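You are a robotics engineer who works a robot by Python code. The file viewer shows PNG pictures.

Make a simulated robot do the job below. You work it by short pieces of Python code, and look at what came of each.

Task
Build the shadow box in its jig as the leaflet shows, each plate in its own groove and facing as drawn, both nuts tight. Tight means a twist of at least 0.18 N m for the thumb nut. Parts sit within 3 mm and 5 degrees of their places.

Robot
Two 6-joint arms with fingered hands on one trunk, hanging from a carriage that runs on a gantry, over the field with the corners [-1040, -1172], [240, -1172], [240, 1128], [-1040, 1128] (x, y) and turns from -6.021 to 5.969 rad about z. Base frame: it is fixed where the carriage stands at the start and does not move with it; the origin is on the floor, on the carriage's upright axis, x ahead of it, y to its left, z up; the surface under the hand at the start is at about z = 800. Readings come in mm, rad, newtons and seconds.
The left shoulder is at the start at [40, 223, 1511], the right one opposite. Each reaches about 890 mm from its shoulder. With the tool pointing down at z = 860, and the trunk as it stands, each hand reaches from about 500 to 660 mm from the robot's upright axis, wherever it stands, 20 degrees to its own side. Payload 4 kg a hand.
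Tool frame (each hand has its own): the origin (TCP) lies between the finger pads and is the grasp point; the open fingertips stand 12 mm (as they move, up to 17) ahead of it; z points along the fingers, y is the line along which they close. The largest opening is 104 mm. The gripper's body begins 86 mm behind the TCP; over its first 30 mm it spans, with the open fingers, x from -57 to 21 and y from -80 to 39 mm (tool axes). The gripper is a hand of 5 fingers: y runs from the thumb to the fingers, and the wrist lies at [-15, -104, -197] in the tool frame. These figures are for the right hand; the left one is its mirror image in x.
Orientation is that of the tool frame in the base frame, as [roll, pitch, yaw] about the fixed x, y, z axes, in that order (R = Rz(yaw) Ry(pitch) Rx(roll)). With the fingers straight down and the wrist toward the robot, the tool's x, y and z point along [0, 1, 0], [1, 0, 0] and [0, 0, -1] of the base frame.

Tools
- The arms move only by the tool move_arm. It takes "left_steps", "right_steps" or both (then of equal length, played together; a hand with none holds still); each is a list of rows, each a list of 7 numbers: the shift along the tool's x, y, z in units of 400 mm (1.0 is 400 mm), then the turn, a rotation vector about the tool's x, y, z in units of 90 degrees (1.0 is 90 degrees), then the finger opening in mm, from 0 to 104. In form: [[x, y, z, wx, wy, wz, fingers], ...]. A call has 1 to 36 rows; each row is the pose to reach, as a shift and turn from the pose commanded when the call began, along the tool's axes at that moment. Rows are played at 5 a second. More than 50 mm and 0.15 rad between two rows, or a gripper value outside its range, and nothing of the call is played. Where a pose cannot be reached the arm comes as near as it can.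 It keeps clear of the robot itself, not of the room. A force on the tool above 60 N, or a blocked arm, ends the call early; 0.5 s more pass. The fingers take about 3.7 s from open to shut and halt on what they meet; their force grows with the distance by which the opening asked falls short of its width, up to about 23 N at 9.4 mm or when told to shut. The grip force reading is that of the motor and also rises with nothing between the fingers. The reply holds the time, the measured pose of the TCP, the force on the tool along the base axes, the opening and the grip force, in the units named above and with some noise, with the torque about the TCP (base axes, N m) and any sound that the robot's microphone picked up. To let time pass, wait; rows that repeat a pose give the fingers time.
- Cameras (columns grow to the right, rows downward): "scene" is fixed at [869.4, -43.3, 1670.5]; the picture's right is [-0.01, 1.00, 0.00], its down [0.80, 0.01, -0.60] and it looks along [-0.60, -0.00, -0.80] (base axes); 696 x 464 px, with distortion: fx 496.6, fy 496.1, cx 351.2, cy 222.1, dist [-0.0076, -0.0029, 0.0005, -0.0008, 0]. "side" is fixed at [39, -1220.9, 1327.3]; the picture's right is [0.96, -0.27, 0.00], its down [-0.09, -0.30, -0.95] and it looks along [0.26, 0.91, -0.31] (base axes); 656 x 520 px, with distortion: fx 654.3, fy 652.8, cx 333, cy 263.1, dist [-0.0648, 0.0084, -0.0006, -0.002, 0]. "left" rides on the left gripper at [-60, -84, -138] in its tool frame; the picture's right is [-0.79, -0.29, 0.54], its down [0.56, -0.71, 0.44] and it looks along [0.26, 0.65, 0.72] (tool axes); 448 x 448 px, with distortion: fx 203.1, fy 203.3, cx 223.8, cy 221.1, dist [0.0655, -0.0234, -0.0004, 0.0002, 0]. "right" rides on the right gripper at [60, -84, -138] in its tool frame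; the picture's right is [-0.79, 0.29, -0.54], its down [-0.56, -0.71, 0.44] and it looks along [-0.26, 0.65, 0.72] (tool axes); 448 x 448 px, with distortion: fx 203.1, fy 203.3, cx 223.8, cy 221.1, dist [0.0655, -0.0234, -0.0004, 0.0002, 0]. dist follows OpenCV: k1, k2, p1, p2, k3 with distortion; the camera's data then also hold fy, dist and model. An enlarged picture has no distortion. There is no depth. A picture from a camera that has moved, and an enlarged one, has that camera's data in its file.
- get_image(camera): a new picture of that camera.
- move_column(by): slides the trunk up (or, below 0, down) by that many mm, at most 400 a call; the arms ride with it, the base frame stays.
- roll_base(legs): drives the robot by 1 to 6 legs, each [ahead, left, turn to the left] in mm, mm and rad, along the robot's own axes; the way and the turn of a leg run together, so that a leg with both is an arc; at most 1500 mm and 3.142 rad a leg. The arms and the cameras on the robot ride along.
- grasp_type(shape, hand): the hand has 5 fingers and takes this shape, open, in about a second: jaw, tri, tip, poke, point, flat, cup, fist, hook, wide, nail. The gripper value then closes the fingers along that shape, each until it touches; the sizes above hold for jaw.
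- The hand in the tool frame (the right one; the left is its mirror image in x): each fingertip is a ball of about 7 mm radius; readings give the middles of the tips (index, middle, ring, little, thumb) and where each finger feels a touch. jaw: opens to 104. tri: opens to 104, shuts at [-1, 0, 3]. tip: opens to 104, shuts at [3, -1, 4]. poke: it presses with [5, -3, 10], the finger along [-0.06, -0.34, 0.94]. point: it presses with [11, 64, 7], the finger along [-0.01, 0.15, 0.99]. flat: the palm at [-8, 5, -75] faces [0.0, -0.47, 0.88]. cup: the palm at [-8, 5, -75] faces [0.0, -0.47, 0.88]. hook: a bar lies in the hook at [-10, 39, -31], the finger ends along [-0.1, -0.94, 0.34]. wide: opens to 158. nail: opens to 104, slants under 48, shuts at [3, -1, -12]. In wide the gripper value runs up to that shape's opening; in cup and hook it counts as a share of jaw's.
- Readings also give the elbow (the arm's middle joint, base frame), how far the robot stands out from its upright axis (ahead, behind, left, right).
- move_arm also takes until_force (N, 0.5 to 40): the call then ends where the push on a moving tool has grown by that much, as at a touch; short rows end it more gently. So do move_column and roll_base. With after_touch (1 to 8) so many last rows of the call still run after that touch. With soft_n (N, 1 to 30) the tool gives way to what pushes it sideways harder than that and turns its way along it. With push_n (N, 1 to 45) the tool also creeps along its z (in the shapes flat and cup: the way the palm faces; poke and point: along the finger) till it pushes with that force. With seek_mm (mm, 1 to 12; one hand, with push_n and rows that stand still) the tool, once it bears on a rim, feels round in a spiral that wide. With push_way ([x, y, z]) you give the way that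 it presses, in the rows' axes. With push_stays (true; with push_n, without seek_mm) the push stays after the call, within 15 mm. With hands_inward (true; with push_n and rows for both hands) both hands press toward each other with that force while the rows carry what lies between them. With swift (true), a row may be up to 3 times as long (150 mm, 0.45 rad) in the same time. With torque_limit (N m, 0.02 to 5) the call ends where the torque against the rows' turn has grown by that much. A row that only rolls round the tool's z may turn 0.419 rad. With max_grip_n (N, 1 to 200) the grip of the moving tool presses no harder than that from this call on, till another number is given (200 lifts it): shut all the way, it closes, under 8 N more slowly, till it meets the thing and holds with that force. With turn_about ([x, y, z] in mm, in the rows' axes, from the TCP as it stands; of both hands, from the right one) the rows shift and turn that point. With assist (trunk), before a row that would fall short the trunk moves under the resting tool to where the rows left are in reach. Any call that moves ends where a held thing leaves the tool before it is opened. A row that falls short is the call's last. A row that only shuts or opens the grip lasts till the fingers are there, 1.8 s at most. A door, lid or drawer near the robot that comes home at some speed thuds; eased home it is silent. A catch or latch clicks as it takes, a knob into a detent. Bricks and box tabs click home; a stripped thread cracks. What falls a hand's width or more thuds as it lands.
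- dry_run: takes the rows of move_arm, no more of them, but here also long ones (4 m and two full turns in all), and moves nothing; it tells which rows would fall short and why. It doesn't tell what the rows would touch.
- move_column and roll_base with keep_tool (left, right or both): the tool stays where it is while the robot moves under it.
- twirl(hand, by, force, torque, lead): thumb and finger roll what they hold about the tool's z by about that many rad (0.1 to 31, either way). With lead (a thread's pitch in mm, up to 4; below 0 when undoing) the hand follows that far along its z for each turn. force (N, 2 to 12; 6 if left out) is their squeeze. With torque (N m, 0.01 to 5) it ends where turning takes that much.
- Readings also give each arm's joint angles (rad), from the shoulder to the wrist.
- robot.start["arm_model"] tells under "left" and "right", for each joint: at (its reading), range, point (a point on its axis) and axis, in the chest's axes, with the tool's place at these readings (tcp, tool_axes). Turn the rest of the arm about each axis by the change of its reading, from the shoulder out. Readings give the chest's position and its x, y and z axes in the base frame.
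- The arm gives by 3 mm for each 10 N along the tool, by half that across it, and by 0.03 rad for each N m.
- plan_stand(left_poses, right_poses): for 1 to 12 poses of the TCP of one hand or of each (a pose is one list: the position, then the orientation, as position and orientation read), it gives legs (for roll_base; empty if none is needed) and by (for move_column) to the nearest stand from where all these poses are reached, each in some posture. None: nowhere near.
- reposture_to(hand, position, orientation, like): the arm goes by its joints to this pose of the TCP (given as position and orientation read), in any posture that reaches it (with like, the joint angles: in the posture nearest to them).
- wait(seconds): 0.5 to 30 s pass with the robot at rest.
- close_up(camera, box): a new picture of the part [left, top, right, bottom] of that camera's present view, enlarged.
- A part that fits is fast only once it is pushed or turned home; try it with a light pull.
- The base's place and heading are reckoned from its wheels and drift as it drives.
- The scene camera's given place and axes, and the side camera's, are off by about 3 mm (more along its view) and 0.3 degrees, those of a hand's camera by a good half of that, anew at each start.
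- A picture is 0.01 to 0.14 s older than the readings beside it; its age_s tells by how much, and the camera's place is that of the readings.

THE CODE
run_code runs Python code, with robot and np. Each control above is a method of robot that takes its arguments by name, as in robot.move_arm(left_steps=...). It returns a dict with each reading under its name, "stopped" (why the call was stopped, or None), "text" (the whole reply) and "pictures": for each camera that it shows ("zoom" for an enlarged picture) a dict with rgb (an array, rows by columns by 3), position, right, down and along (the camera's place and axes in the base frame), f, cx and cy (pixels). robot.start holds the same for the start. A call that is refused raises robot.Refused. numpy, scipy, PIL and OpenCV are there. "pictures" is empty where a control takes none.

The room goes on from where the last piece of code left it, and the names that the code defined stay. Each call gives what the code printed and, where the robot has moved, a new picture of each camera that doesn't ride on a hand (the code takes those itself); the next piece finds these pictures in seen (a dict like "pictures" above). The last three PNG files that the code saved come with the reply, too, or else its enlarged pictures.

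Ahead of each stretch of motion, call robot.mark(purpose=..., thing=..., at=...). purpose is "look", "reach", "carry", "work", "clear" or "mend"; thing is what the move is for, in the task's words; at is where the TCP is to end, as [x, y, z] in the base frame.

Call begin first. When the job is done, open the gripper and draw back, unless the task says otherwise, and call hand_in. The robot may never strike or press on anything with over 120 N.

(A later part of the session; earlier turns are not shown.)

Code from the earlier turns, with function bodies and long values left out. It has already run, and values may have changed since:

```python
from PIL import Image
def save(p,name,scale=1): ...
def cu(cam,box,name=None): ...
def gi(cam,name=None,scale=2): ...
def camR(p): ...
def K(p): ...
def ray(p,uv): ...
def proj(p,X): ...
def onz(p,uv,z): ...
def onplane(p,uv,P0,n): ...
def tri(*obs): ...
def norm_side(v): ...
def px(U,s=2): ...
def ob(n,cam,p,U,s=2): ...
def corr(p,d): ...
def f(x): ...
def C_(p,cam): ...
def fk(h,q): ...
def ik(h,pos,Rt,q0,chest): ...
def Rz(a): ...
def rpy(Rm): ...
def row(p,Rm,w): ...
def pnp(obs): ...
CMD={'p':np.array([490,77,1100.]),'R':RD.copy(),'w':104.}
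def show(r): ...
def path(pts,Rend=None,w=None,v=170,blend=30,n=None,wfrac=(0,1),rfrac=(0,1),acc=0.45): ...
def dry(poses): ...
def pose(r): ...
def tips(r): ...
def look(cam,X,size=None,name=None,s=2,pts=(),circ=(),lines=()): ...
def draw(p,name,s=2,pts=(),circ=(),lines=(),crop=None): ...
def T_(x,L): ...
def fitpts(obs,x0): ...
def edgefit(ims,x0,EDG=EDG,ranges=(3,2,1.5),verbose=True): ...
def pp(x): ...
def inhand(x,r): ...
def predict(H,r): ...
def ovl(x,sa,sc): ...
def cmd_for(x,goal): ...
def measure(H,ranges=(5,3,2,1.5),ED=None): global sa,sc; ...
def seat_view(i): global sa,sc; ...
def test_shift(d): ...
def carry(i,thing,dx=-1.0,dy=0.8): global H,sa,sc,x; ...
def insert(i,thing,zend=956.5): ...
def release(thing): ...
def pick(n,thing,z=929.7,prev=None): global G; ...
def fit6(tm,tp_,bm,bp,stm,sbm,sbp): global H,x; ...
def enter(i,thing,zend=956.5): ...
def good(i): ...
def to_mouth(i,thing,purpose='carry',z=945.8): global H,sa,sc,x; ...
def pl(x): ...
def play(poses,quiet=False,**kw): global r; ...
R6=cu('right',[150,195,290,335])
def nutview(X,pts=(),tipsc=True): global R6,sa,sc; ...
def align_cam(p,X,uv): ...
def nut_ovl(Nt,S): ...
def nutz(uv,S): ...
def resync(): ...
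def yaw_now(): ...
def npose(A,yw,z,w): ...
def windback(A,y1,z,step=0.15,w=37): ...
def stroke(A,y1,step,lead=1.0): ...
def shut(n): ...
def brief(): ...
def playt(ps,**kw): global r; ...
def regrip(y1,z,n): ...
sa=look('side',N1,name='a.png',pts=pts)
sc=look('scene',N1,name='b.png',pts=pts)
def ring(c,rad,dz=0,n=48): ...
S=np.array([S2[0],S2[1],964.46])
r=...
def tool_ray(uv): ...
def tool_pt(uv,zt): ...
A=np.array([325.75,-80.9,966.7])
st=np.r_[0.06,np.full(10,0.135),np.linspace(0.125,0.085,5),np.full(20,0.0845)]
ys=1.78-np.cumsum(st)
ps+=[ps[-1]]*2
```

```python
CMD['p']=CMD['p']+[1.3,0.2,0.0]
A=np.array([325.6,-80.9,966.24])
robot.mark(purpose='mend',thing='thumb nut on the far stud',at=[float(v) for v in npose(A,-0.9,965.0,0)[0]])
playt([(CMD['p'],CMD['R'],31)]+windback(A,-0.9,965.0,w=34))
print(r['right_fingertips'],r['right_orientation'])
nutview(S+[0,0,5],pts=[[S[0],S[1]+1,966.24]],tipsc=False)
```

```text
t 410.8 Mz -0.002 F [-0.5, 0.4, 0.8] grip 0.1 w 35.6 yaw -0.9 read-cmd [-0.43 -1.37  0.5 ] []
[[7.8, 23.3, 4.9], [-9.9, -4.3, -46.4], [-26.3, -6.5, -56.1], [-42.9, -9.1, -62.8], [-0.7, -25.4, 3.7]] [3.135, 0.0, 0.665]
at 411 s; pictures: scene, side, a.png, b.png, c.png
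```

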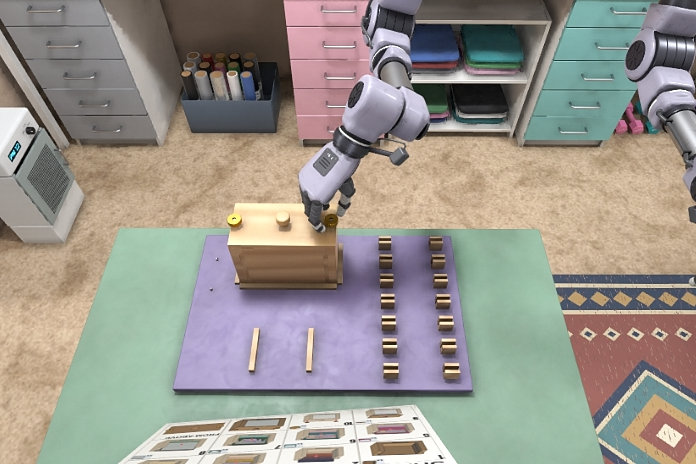

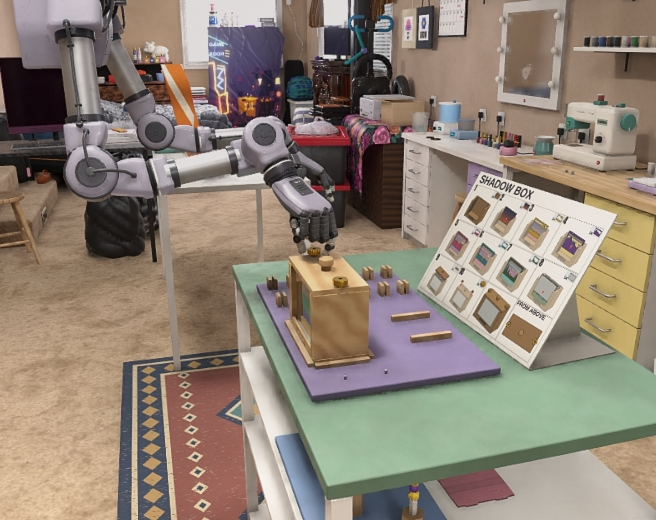

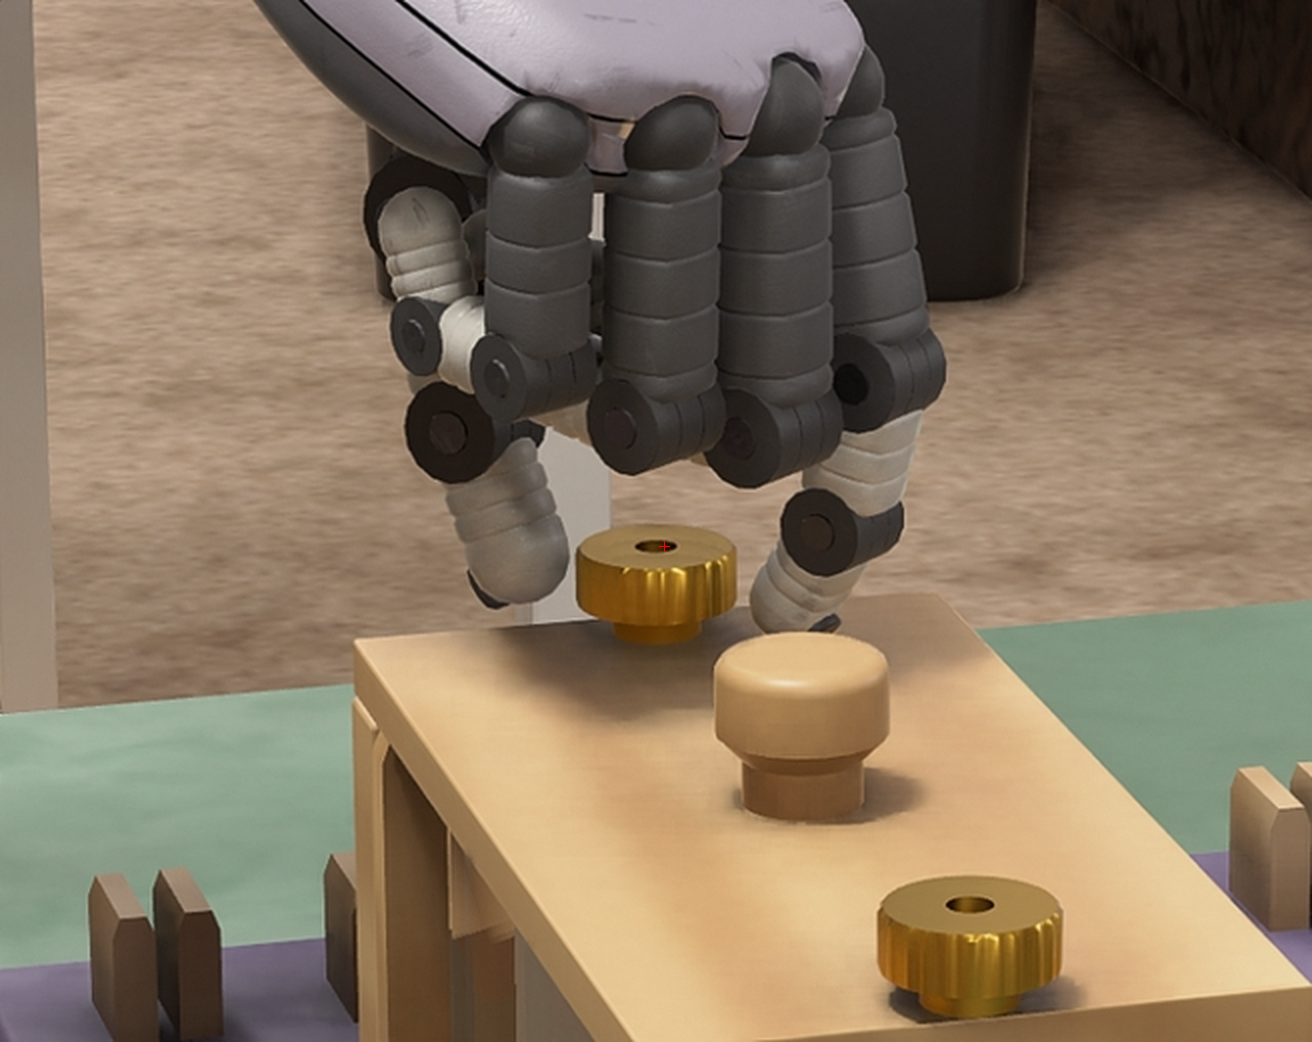

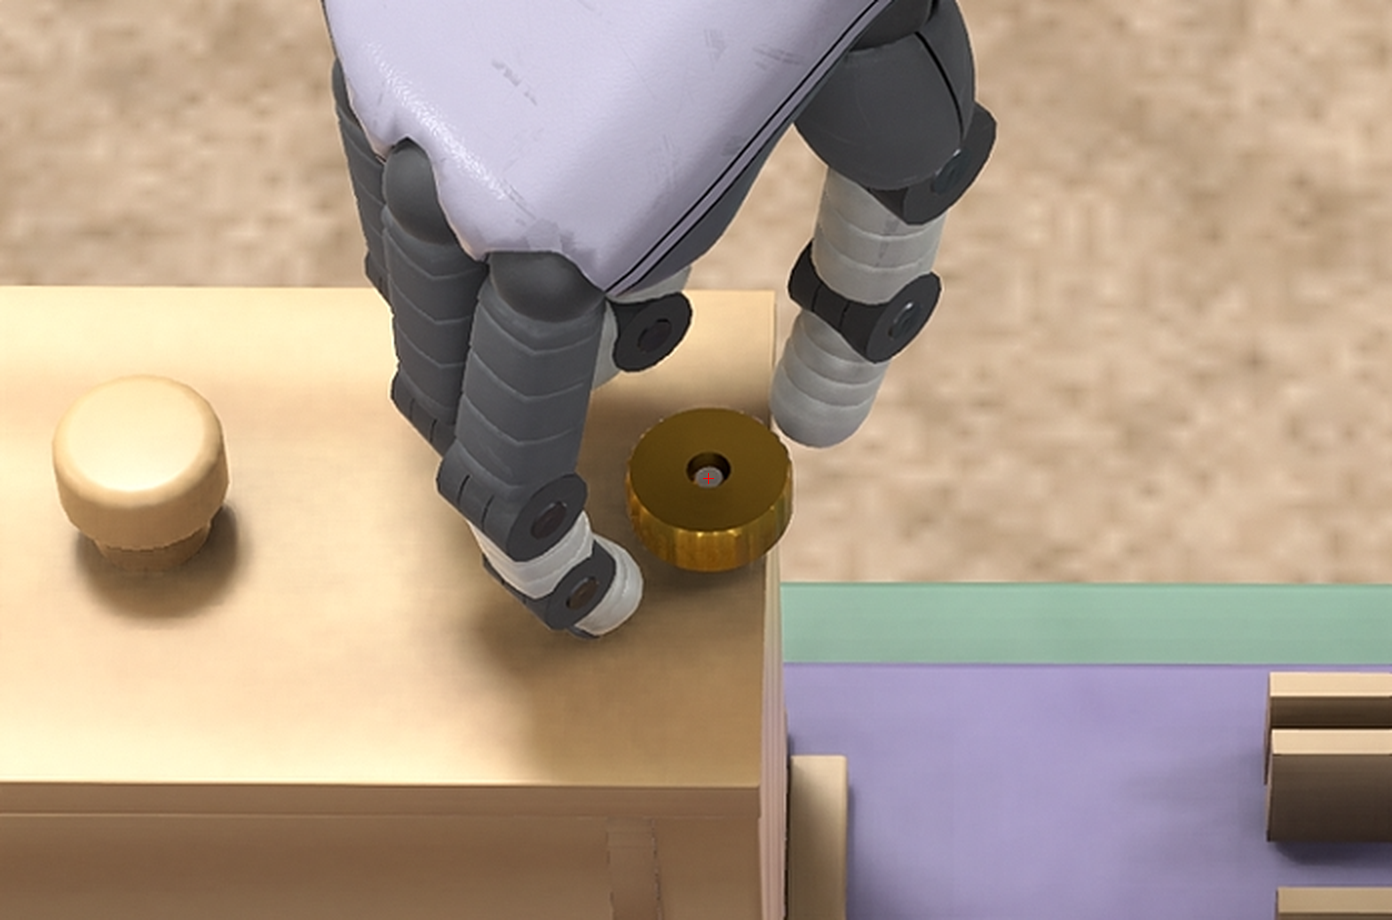

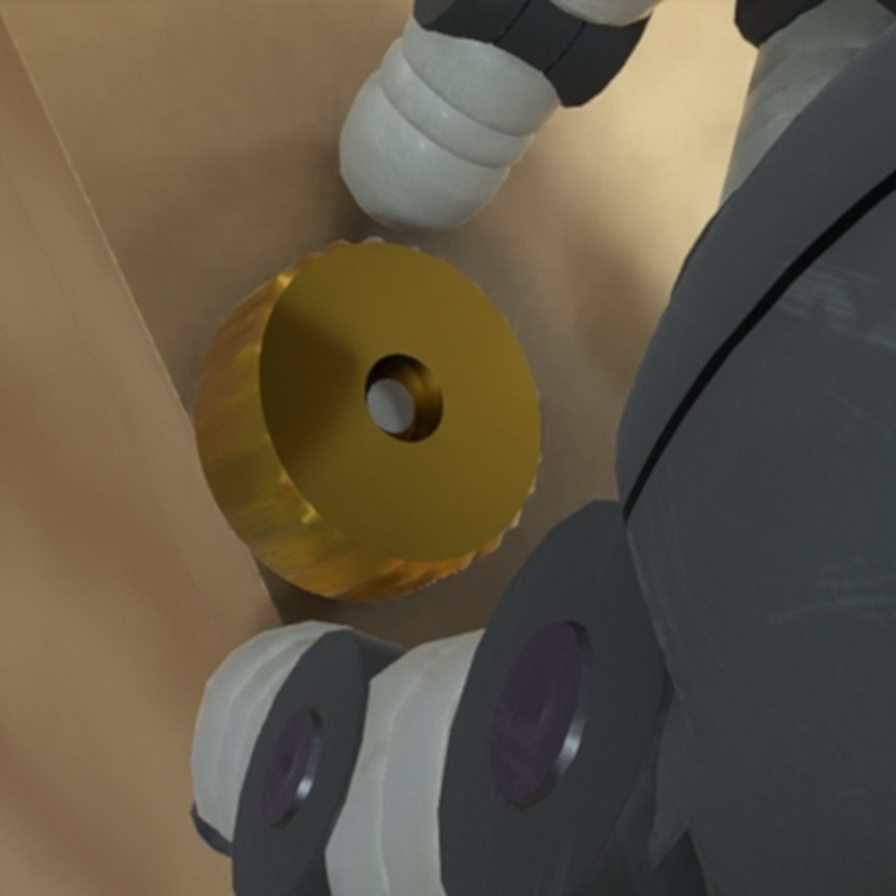

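```python
nt=tool_pt((404,398),-1.1);print(nt)
CN=np.array([nt[0],nt[1]-0.2,0]);A=CMD['p']+CMD['R']@CN;print(A)
sa0,sc0,R60=sa,sc,R6
robot.mark(purpose='work',thing='thumb nut on the far stud',at=[float(v) for v in npose(A,-1.2,965.0,0)[0]])
shut(23);print(r['right_fingertips'],r.get('right_touch'))
ps=stroke(A,-1.25,0.03,lead=0);print(len(ps))
playt(ps,torque_limit=0.26)
print(r['right_moment'],r['right_fingertips'],r.get('right_touch'))
nutview(S+[0,0,5],pts=[[S[0],S[1]+1,966.24]],tipsc=False)
```

```text
[ 4.59 -0.83 -1.1 ]
[326.69 -79.87 965.  ]
t 412.3 Mz -0.08 F [0.8, 0.9, -0.2] grip 22.5 w 18.7 yaw -0.9 read-cmd [ 0.47 -1.27 -0.2 ] []
[[7.3, 13.0, 2.9], [-9.7, -3.0, -51.9], [-25.6, -7.1, -60.3], [-41.9, -9.4, -65.6], [-1.2, -18.8, 3.1]] [[5.8, 11.4, 2.8], None, None, None, [-1.3, -12.1, 3.4]]
13
t 415.9 Mz 0.139 F [0.0, 0.3, -0.1] grip 23.0 w 17.9 yaw -1.226 read-cmd [-0.51 -1.21 -0.8 ] ['stopped in row 13 (right hand): the torque grew by the amount asked; the commanded pose is now the measured one']
[-0.01, -0.03, 0.14] [[7.0, 14.3, 3.4], [-9.7, -1.9, -58.8], [-26.9, -4.8, -65.7], [-42.6, -6.7, -70.6], [-0.9, -16.9, 3.7]] [[5.4, 10.6, 3.9], None, None, None, [0.9, -12.3, 2.5]]
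at 416 s; pictures: scene, side, a.png, b.png, c.png
```

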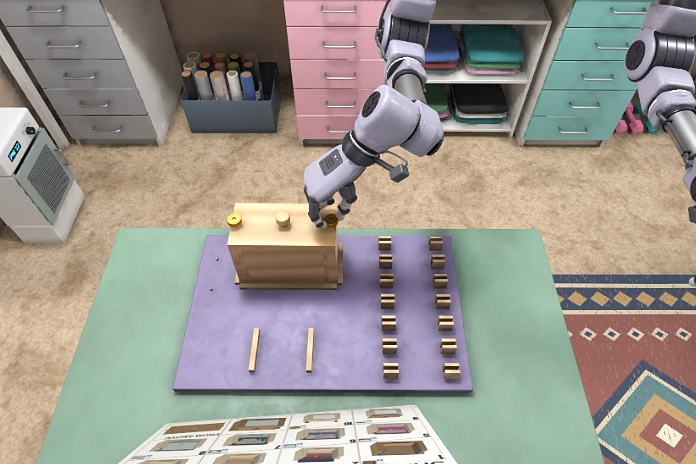

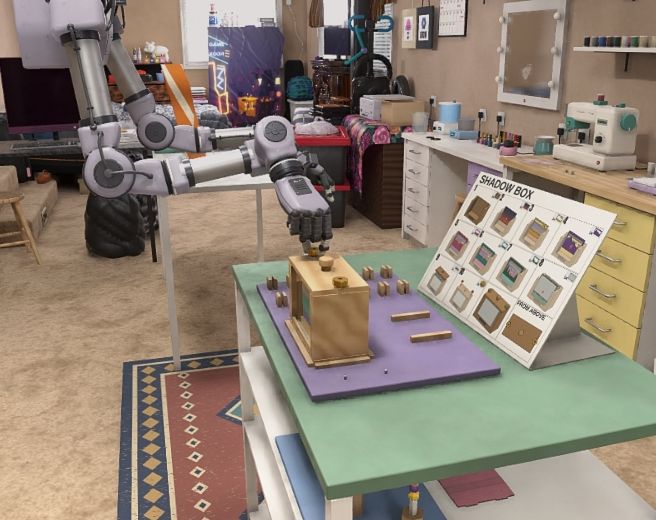

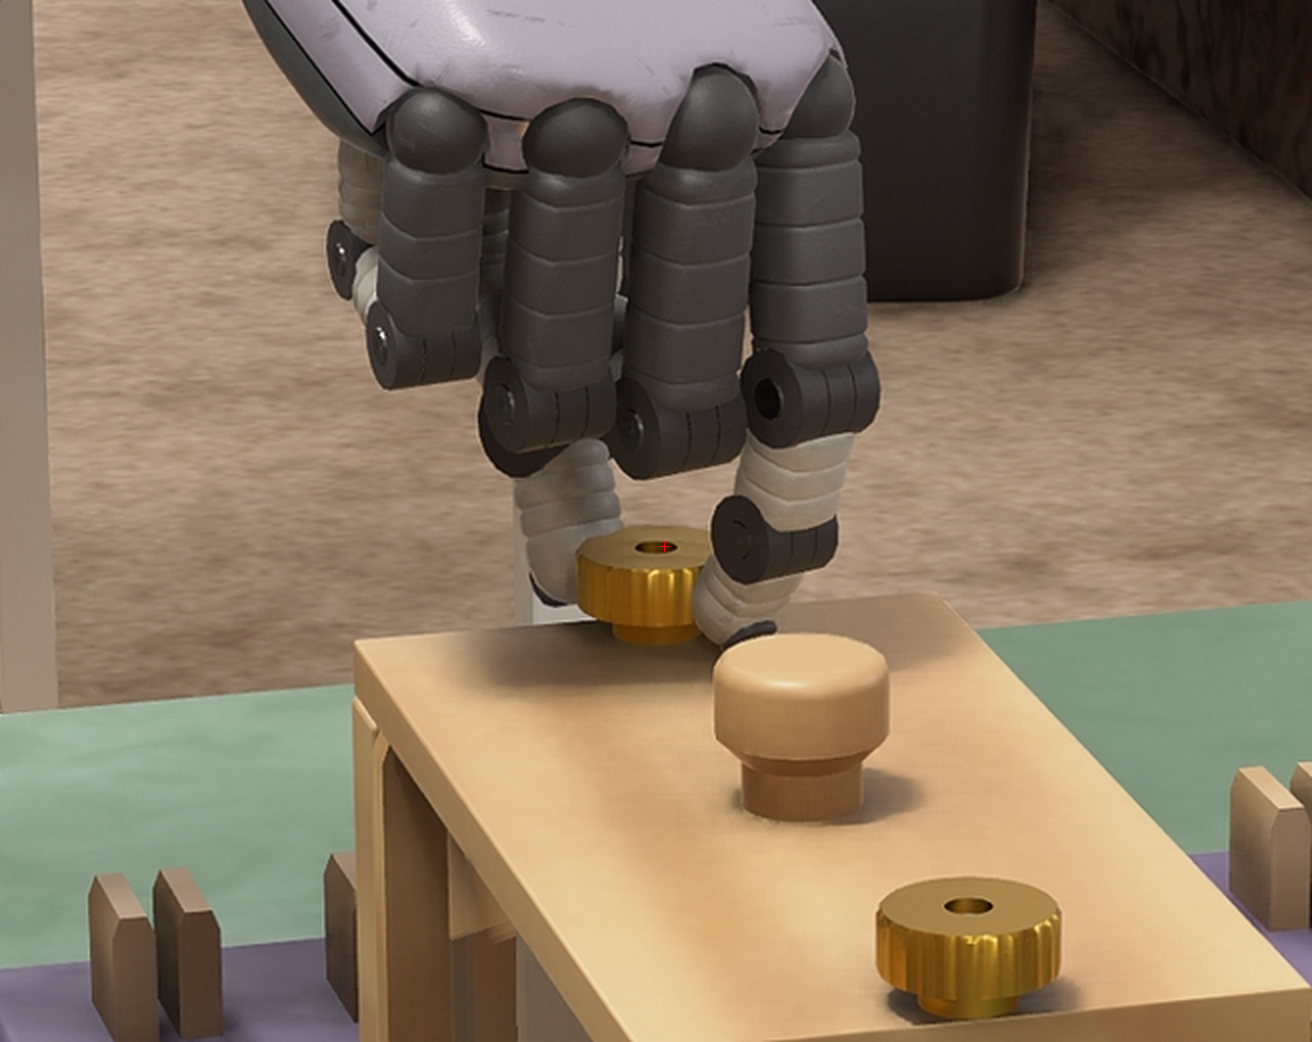

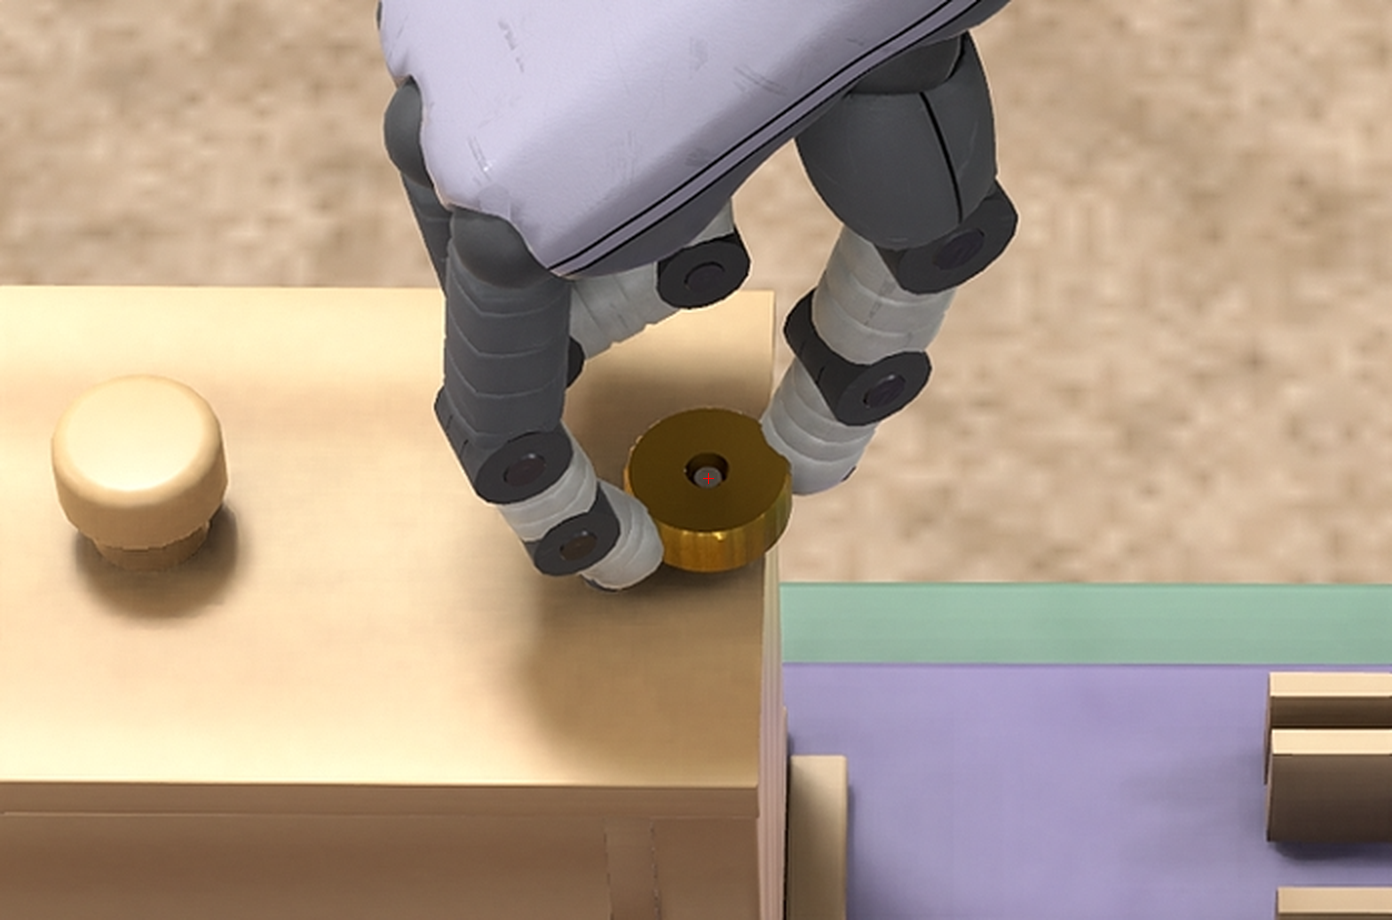

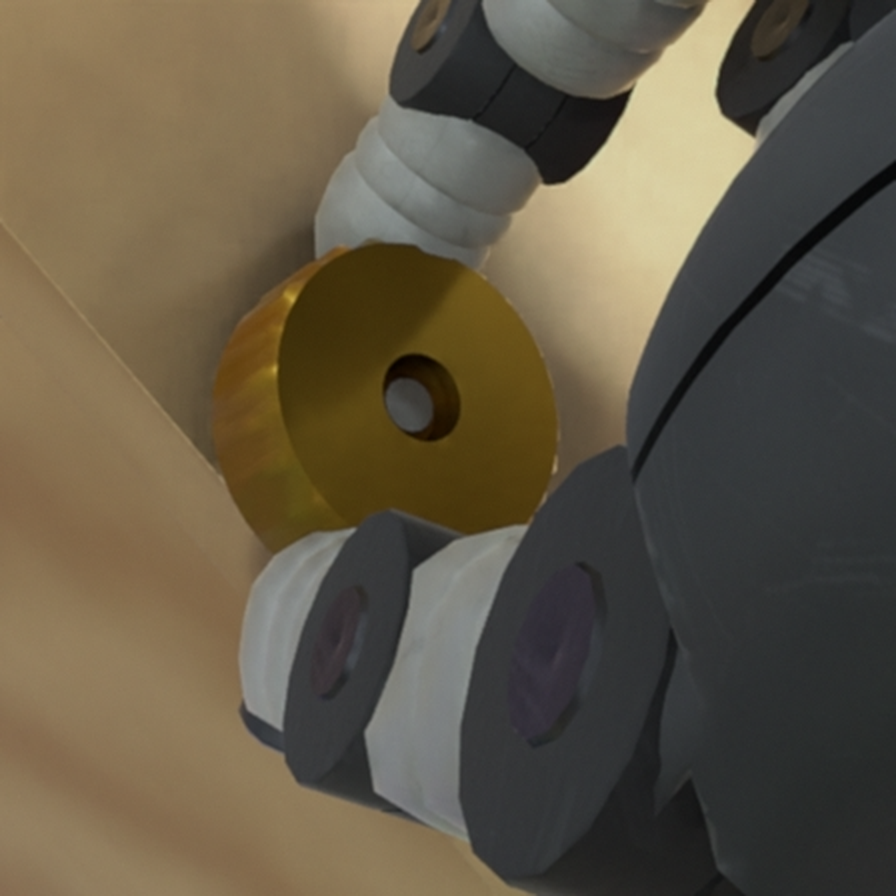

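```python
Xn=np.array([S[0]-1.3,S[1]+1,962]);Xa=np.array([325.2,-254.7,962])
sa2=look('side',S+[0,0,5])
rows_=[np.hstack([draw(p,None,5,crop=(X_,260,170))[:300,:500] for p in (sa0,sa,sa2)]) for X_ in (Xn,Xa)]
rows_.append(np.hstack([draw(p,None,5,crop=(Xn,250,250)) for p in (sc0,sc,sc)]))
Image.fromarray(np.vstack(rows_)).save('a.png')
```

```text
at 416 s; pictures: a.png
```

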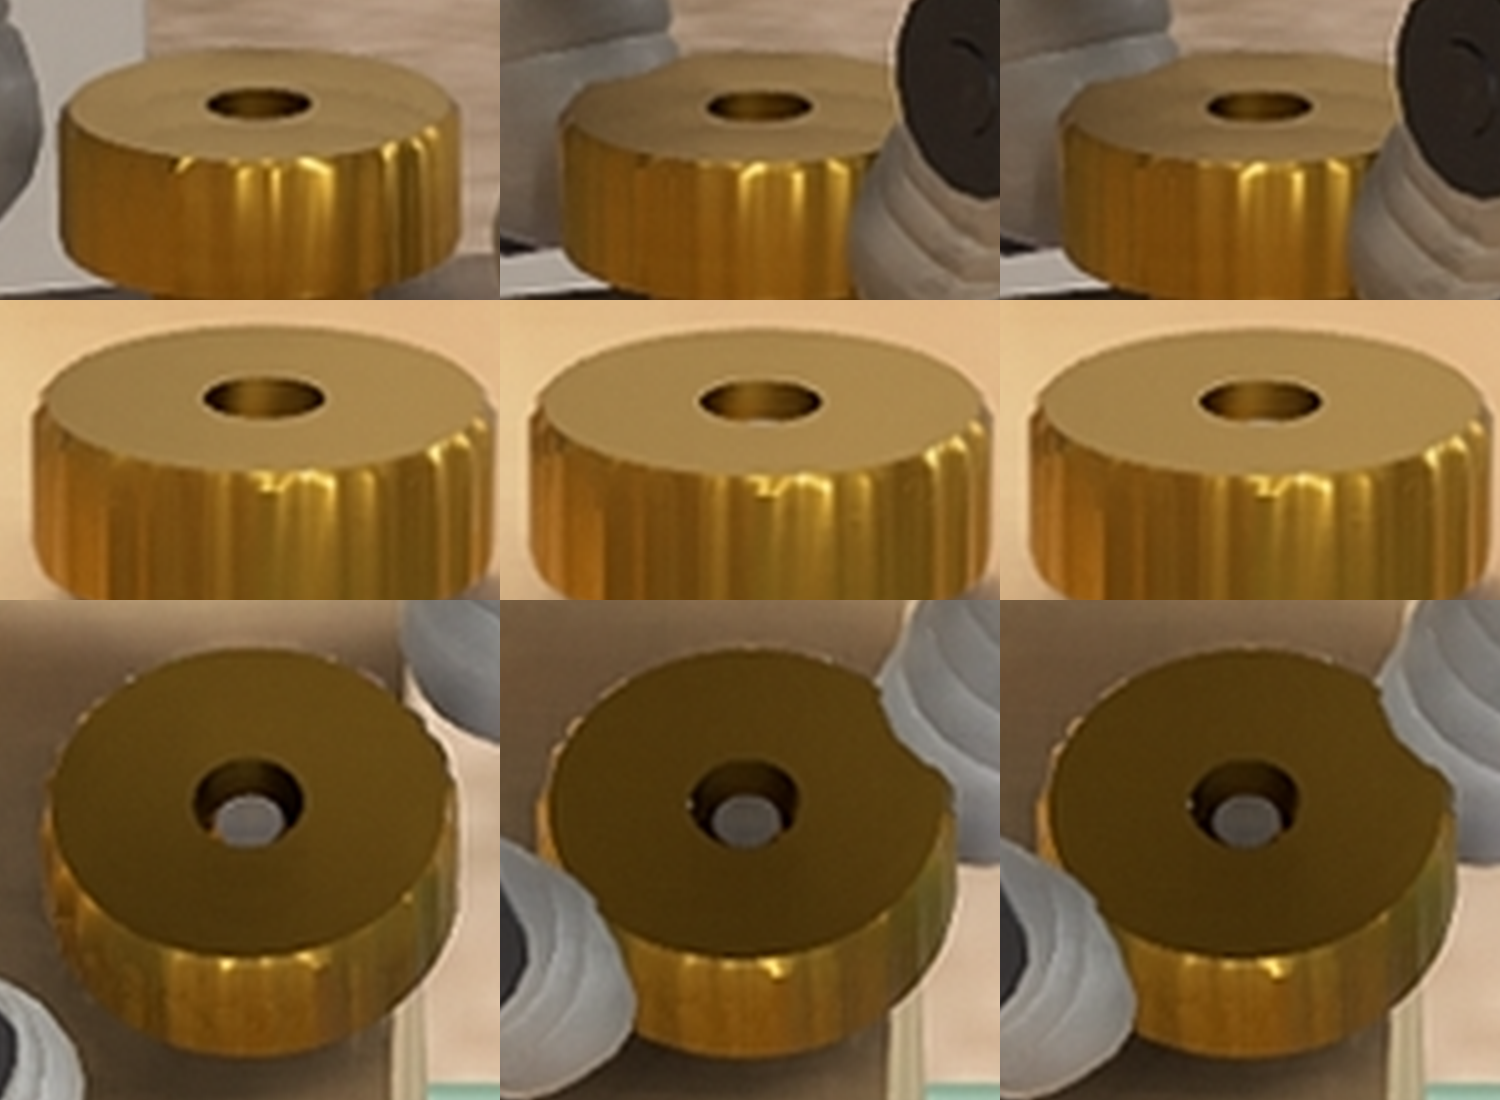

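```python
nt=tool_pt((422,397),-1.2);print(nt)
CN=np.array([nt[0],nt[1],0]);A=CMD['p']+CMD['R']@CN
hist=[(sa0,sc0),(sa,sc)]
ps=stroke(A,-1.58,0.04,lead=0)
ps=[(p+Rm@np.array([-0.6,0,0])*min(1,(k+1)/3),Rm,w) for k,(p,Rm,w) in enumerate(ps)];print(len(ps))
playt(ps,torque_limit=0.16)
print(r['right_moment'],r['right_fingertips'],r.get('right_touch'))
nutview(S+[0,0,5],tipsc=False);hist.append((sa,sc))
def cmp():
    rows_=[np.hstack([draw(h[0],None,5,crop=(X_,260,170))[:300,:500] for h in hist[-3:]]) for X_ in (Xn,Xa)]
    rows_.append(np.hstack([draw(h[1],None,5,crop=(Xn,250,250)) for h in hist[-3:]]))
    Image.fromarray(np.vstack(rows_)).save('a.png')
cmp()
```

```text
[ 3.36 -0.06 -1.2 ]
10
t 419.0 Mz 0.2 F [-0.1, 0.0, 1.3] grip 23.1 w 18.0 yaw -1.543 read-cmd [-0.3  -0.45 -1.2 ] ['stopped in row 10 (right hand): the torque grew by the amount asked; the commanded pose is now the measured one']
[-0.03, 0.0, 0.2] [[7.0, 14.3, 3.4], [-9.7, -1.9, -58.8], [-26.9, -4.8, -65.7], [-42.6, -6.7, -70.6], [1.0, -16.6, 3.3]] [[5.7, 12.1, 4.3], None, None, None, [2.1, -13.0, 3.1]]
at 419 s; pictures: scene, side, b.png, c.png, a.png
```

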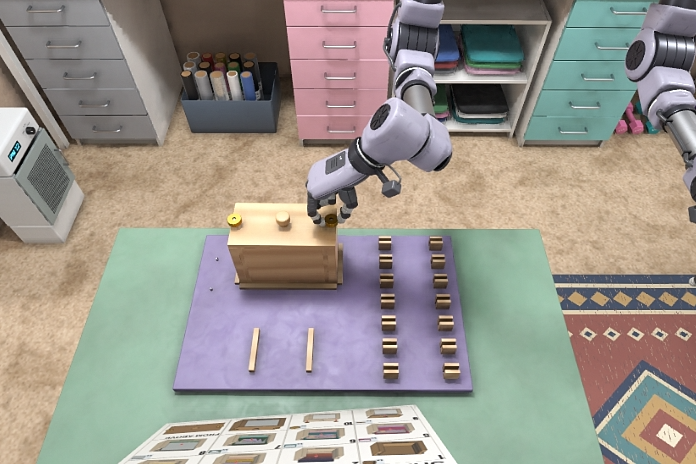

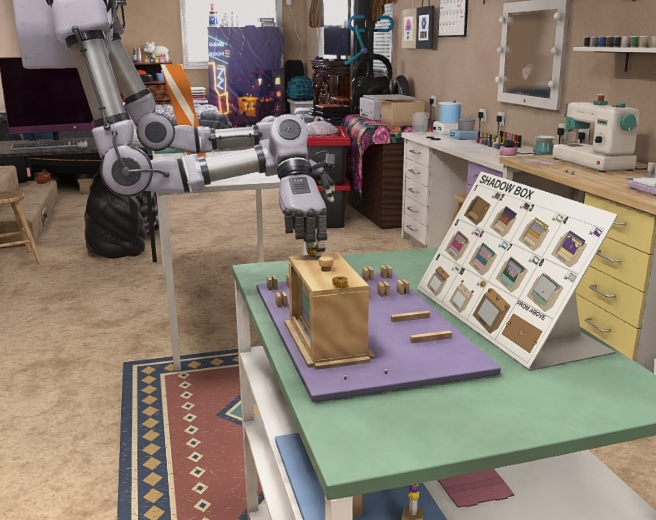

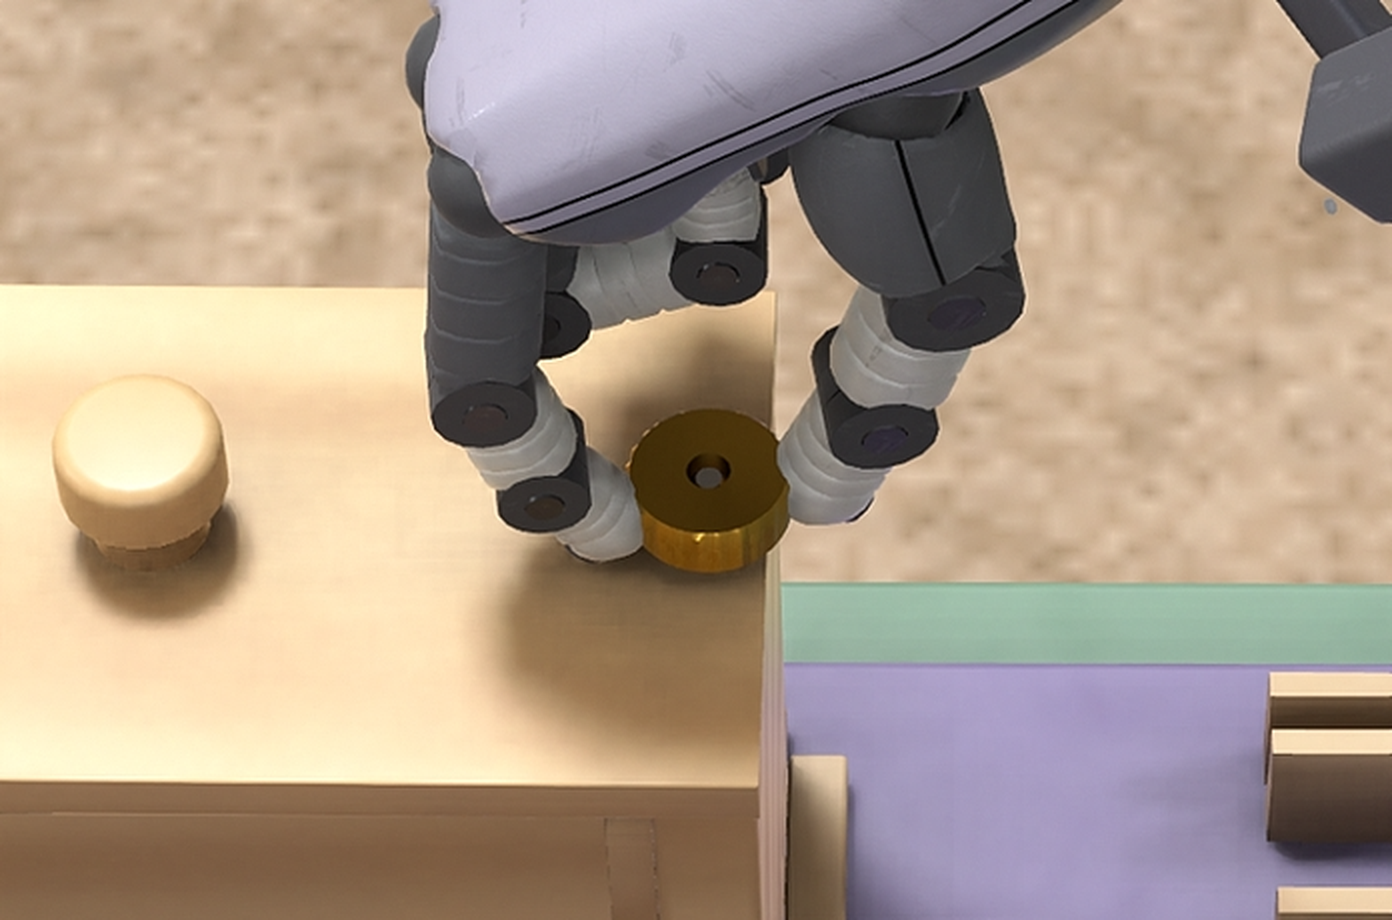

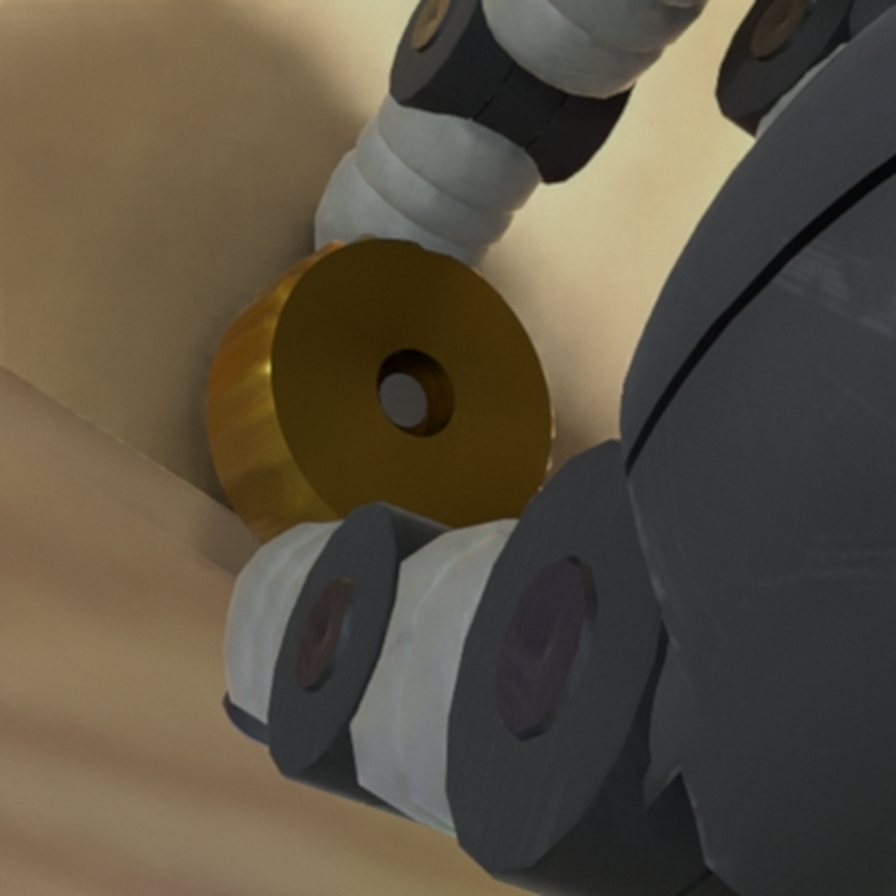

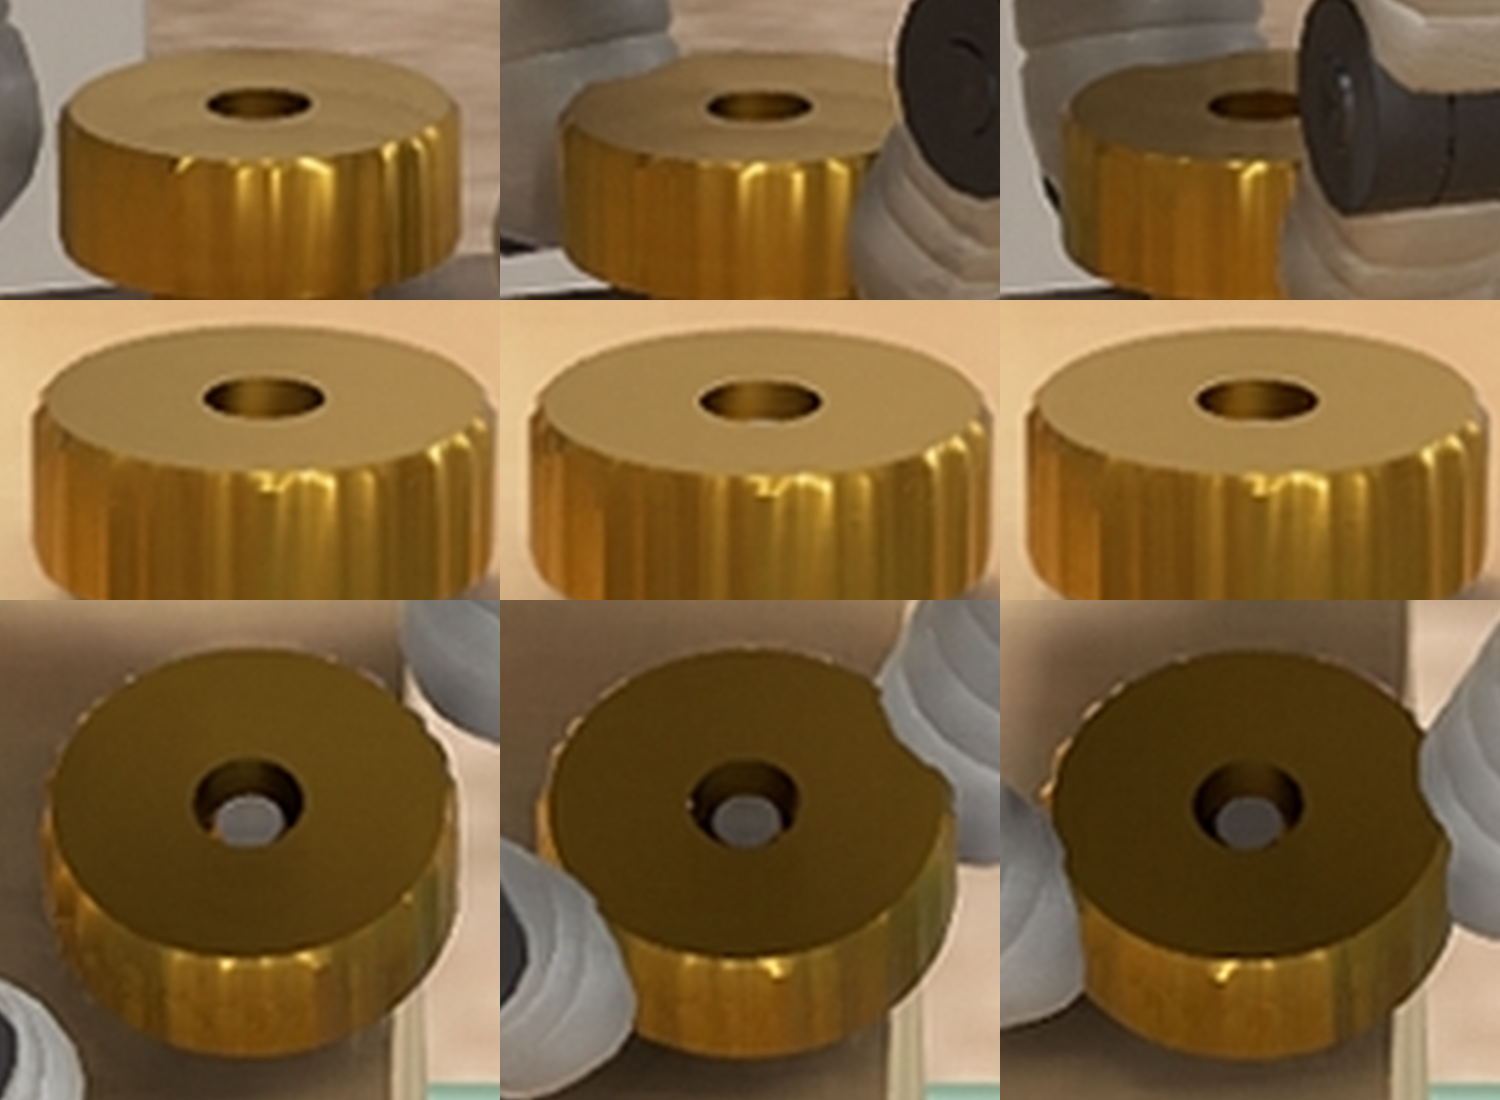

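```python
nt=tool_pt((416,393),-1.4);print(nt)
CN=np.array([nt[0],nt[1],0]);A=CMD['p']+CMD['R']@CN
ps=stroke(A,-1.82,0.045,lead=0)
ps=[(p+Rm@np.array([-0.4,0,0])*min(1,(k+1)/3),Rm,w) for k,(p,Rm,w) in enumerate(ps)];print(len(ps))
robot.mark(purpose='work',thing='thumb nut on the far stud',at=[float(v) for v in ps[-1][0]])
playt(ps,torque_limit=0.25)
print(r['right_moment'],r['right_fingertips'],r.get('right_touch'))
nutview(S+[0,0,5],tipsc=False);hist.append((sa,sc));cmp()
```

```text
[ 3.96  0.06 -1.4 ]
8
t 421.7 Mz -0.048 F [4.0, 0.9, 4.1] grip 23.0 w 0.0 yaw -1.828 read-cmd [ 3.36 -1.16  5.2 ] ['stopped in row 8 (right hand): the held thing left the tool; the commanded pose is now the measured one']
[0.0, -0.04, -0.04] [[5.4, 3.8, 3.5], [-10.4, -3.3, -49.5], [-26.2, -7.4, -57.0], [-42.0, -10.6, -62.8], [2.5, -4.5, 3.3]] None
at 422 s; pictures: scene, side, b.png, c.png, a.png
```

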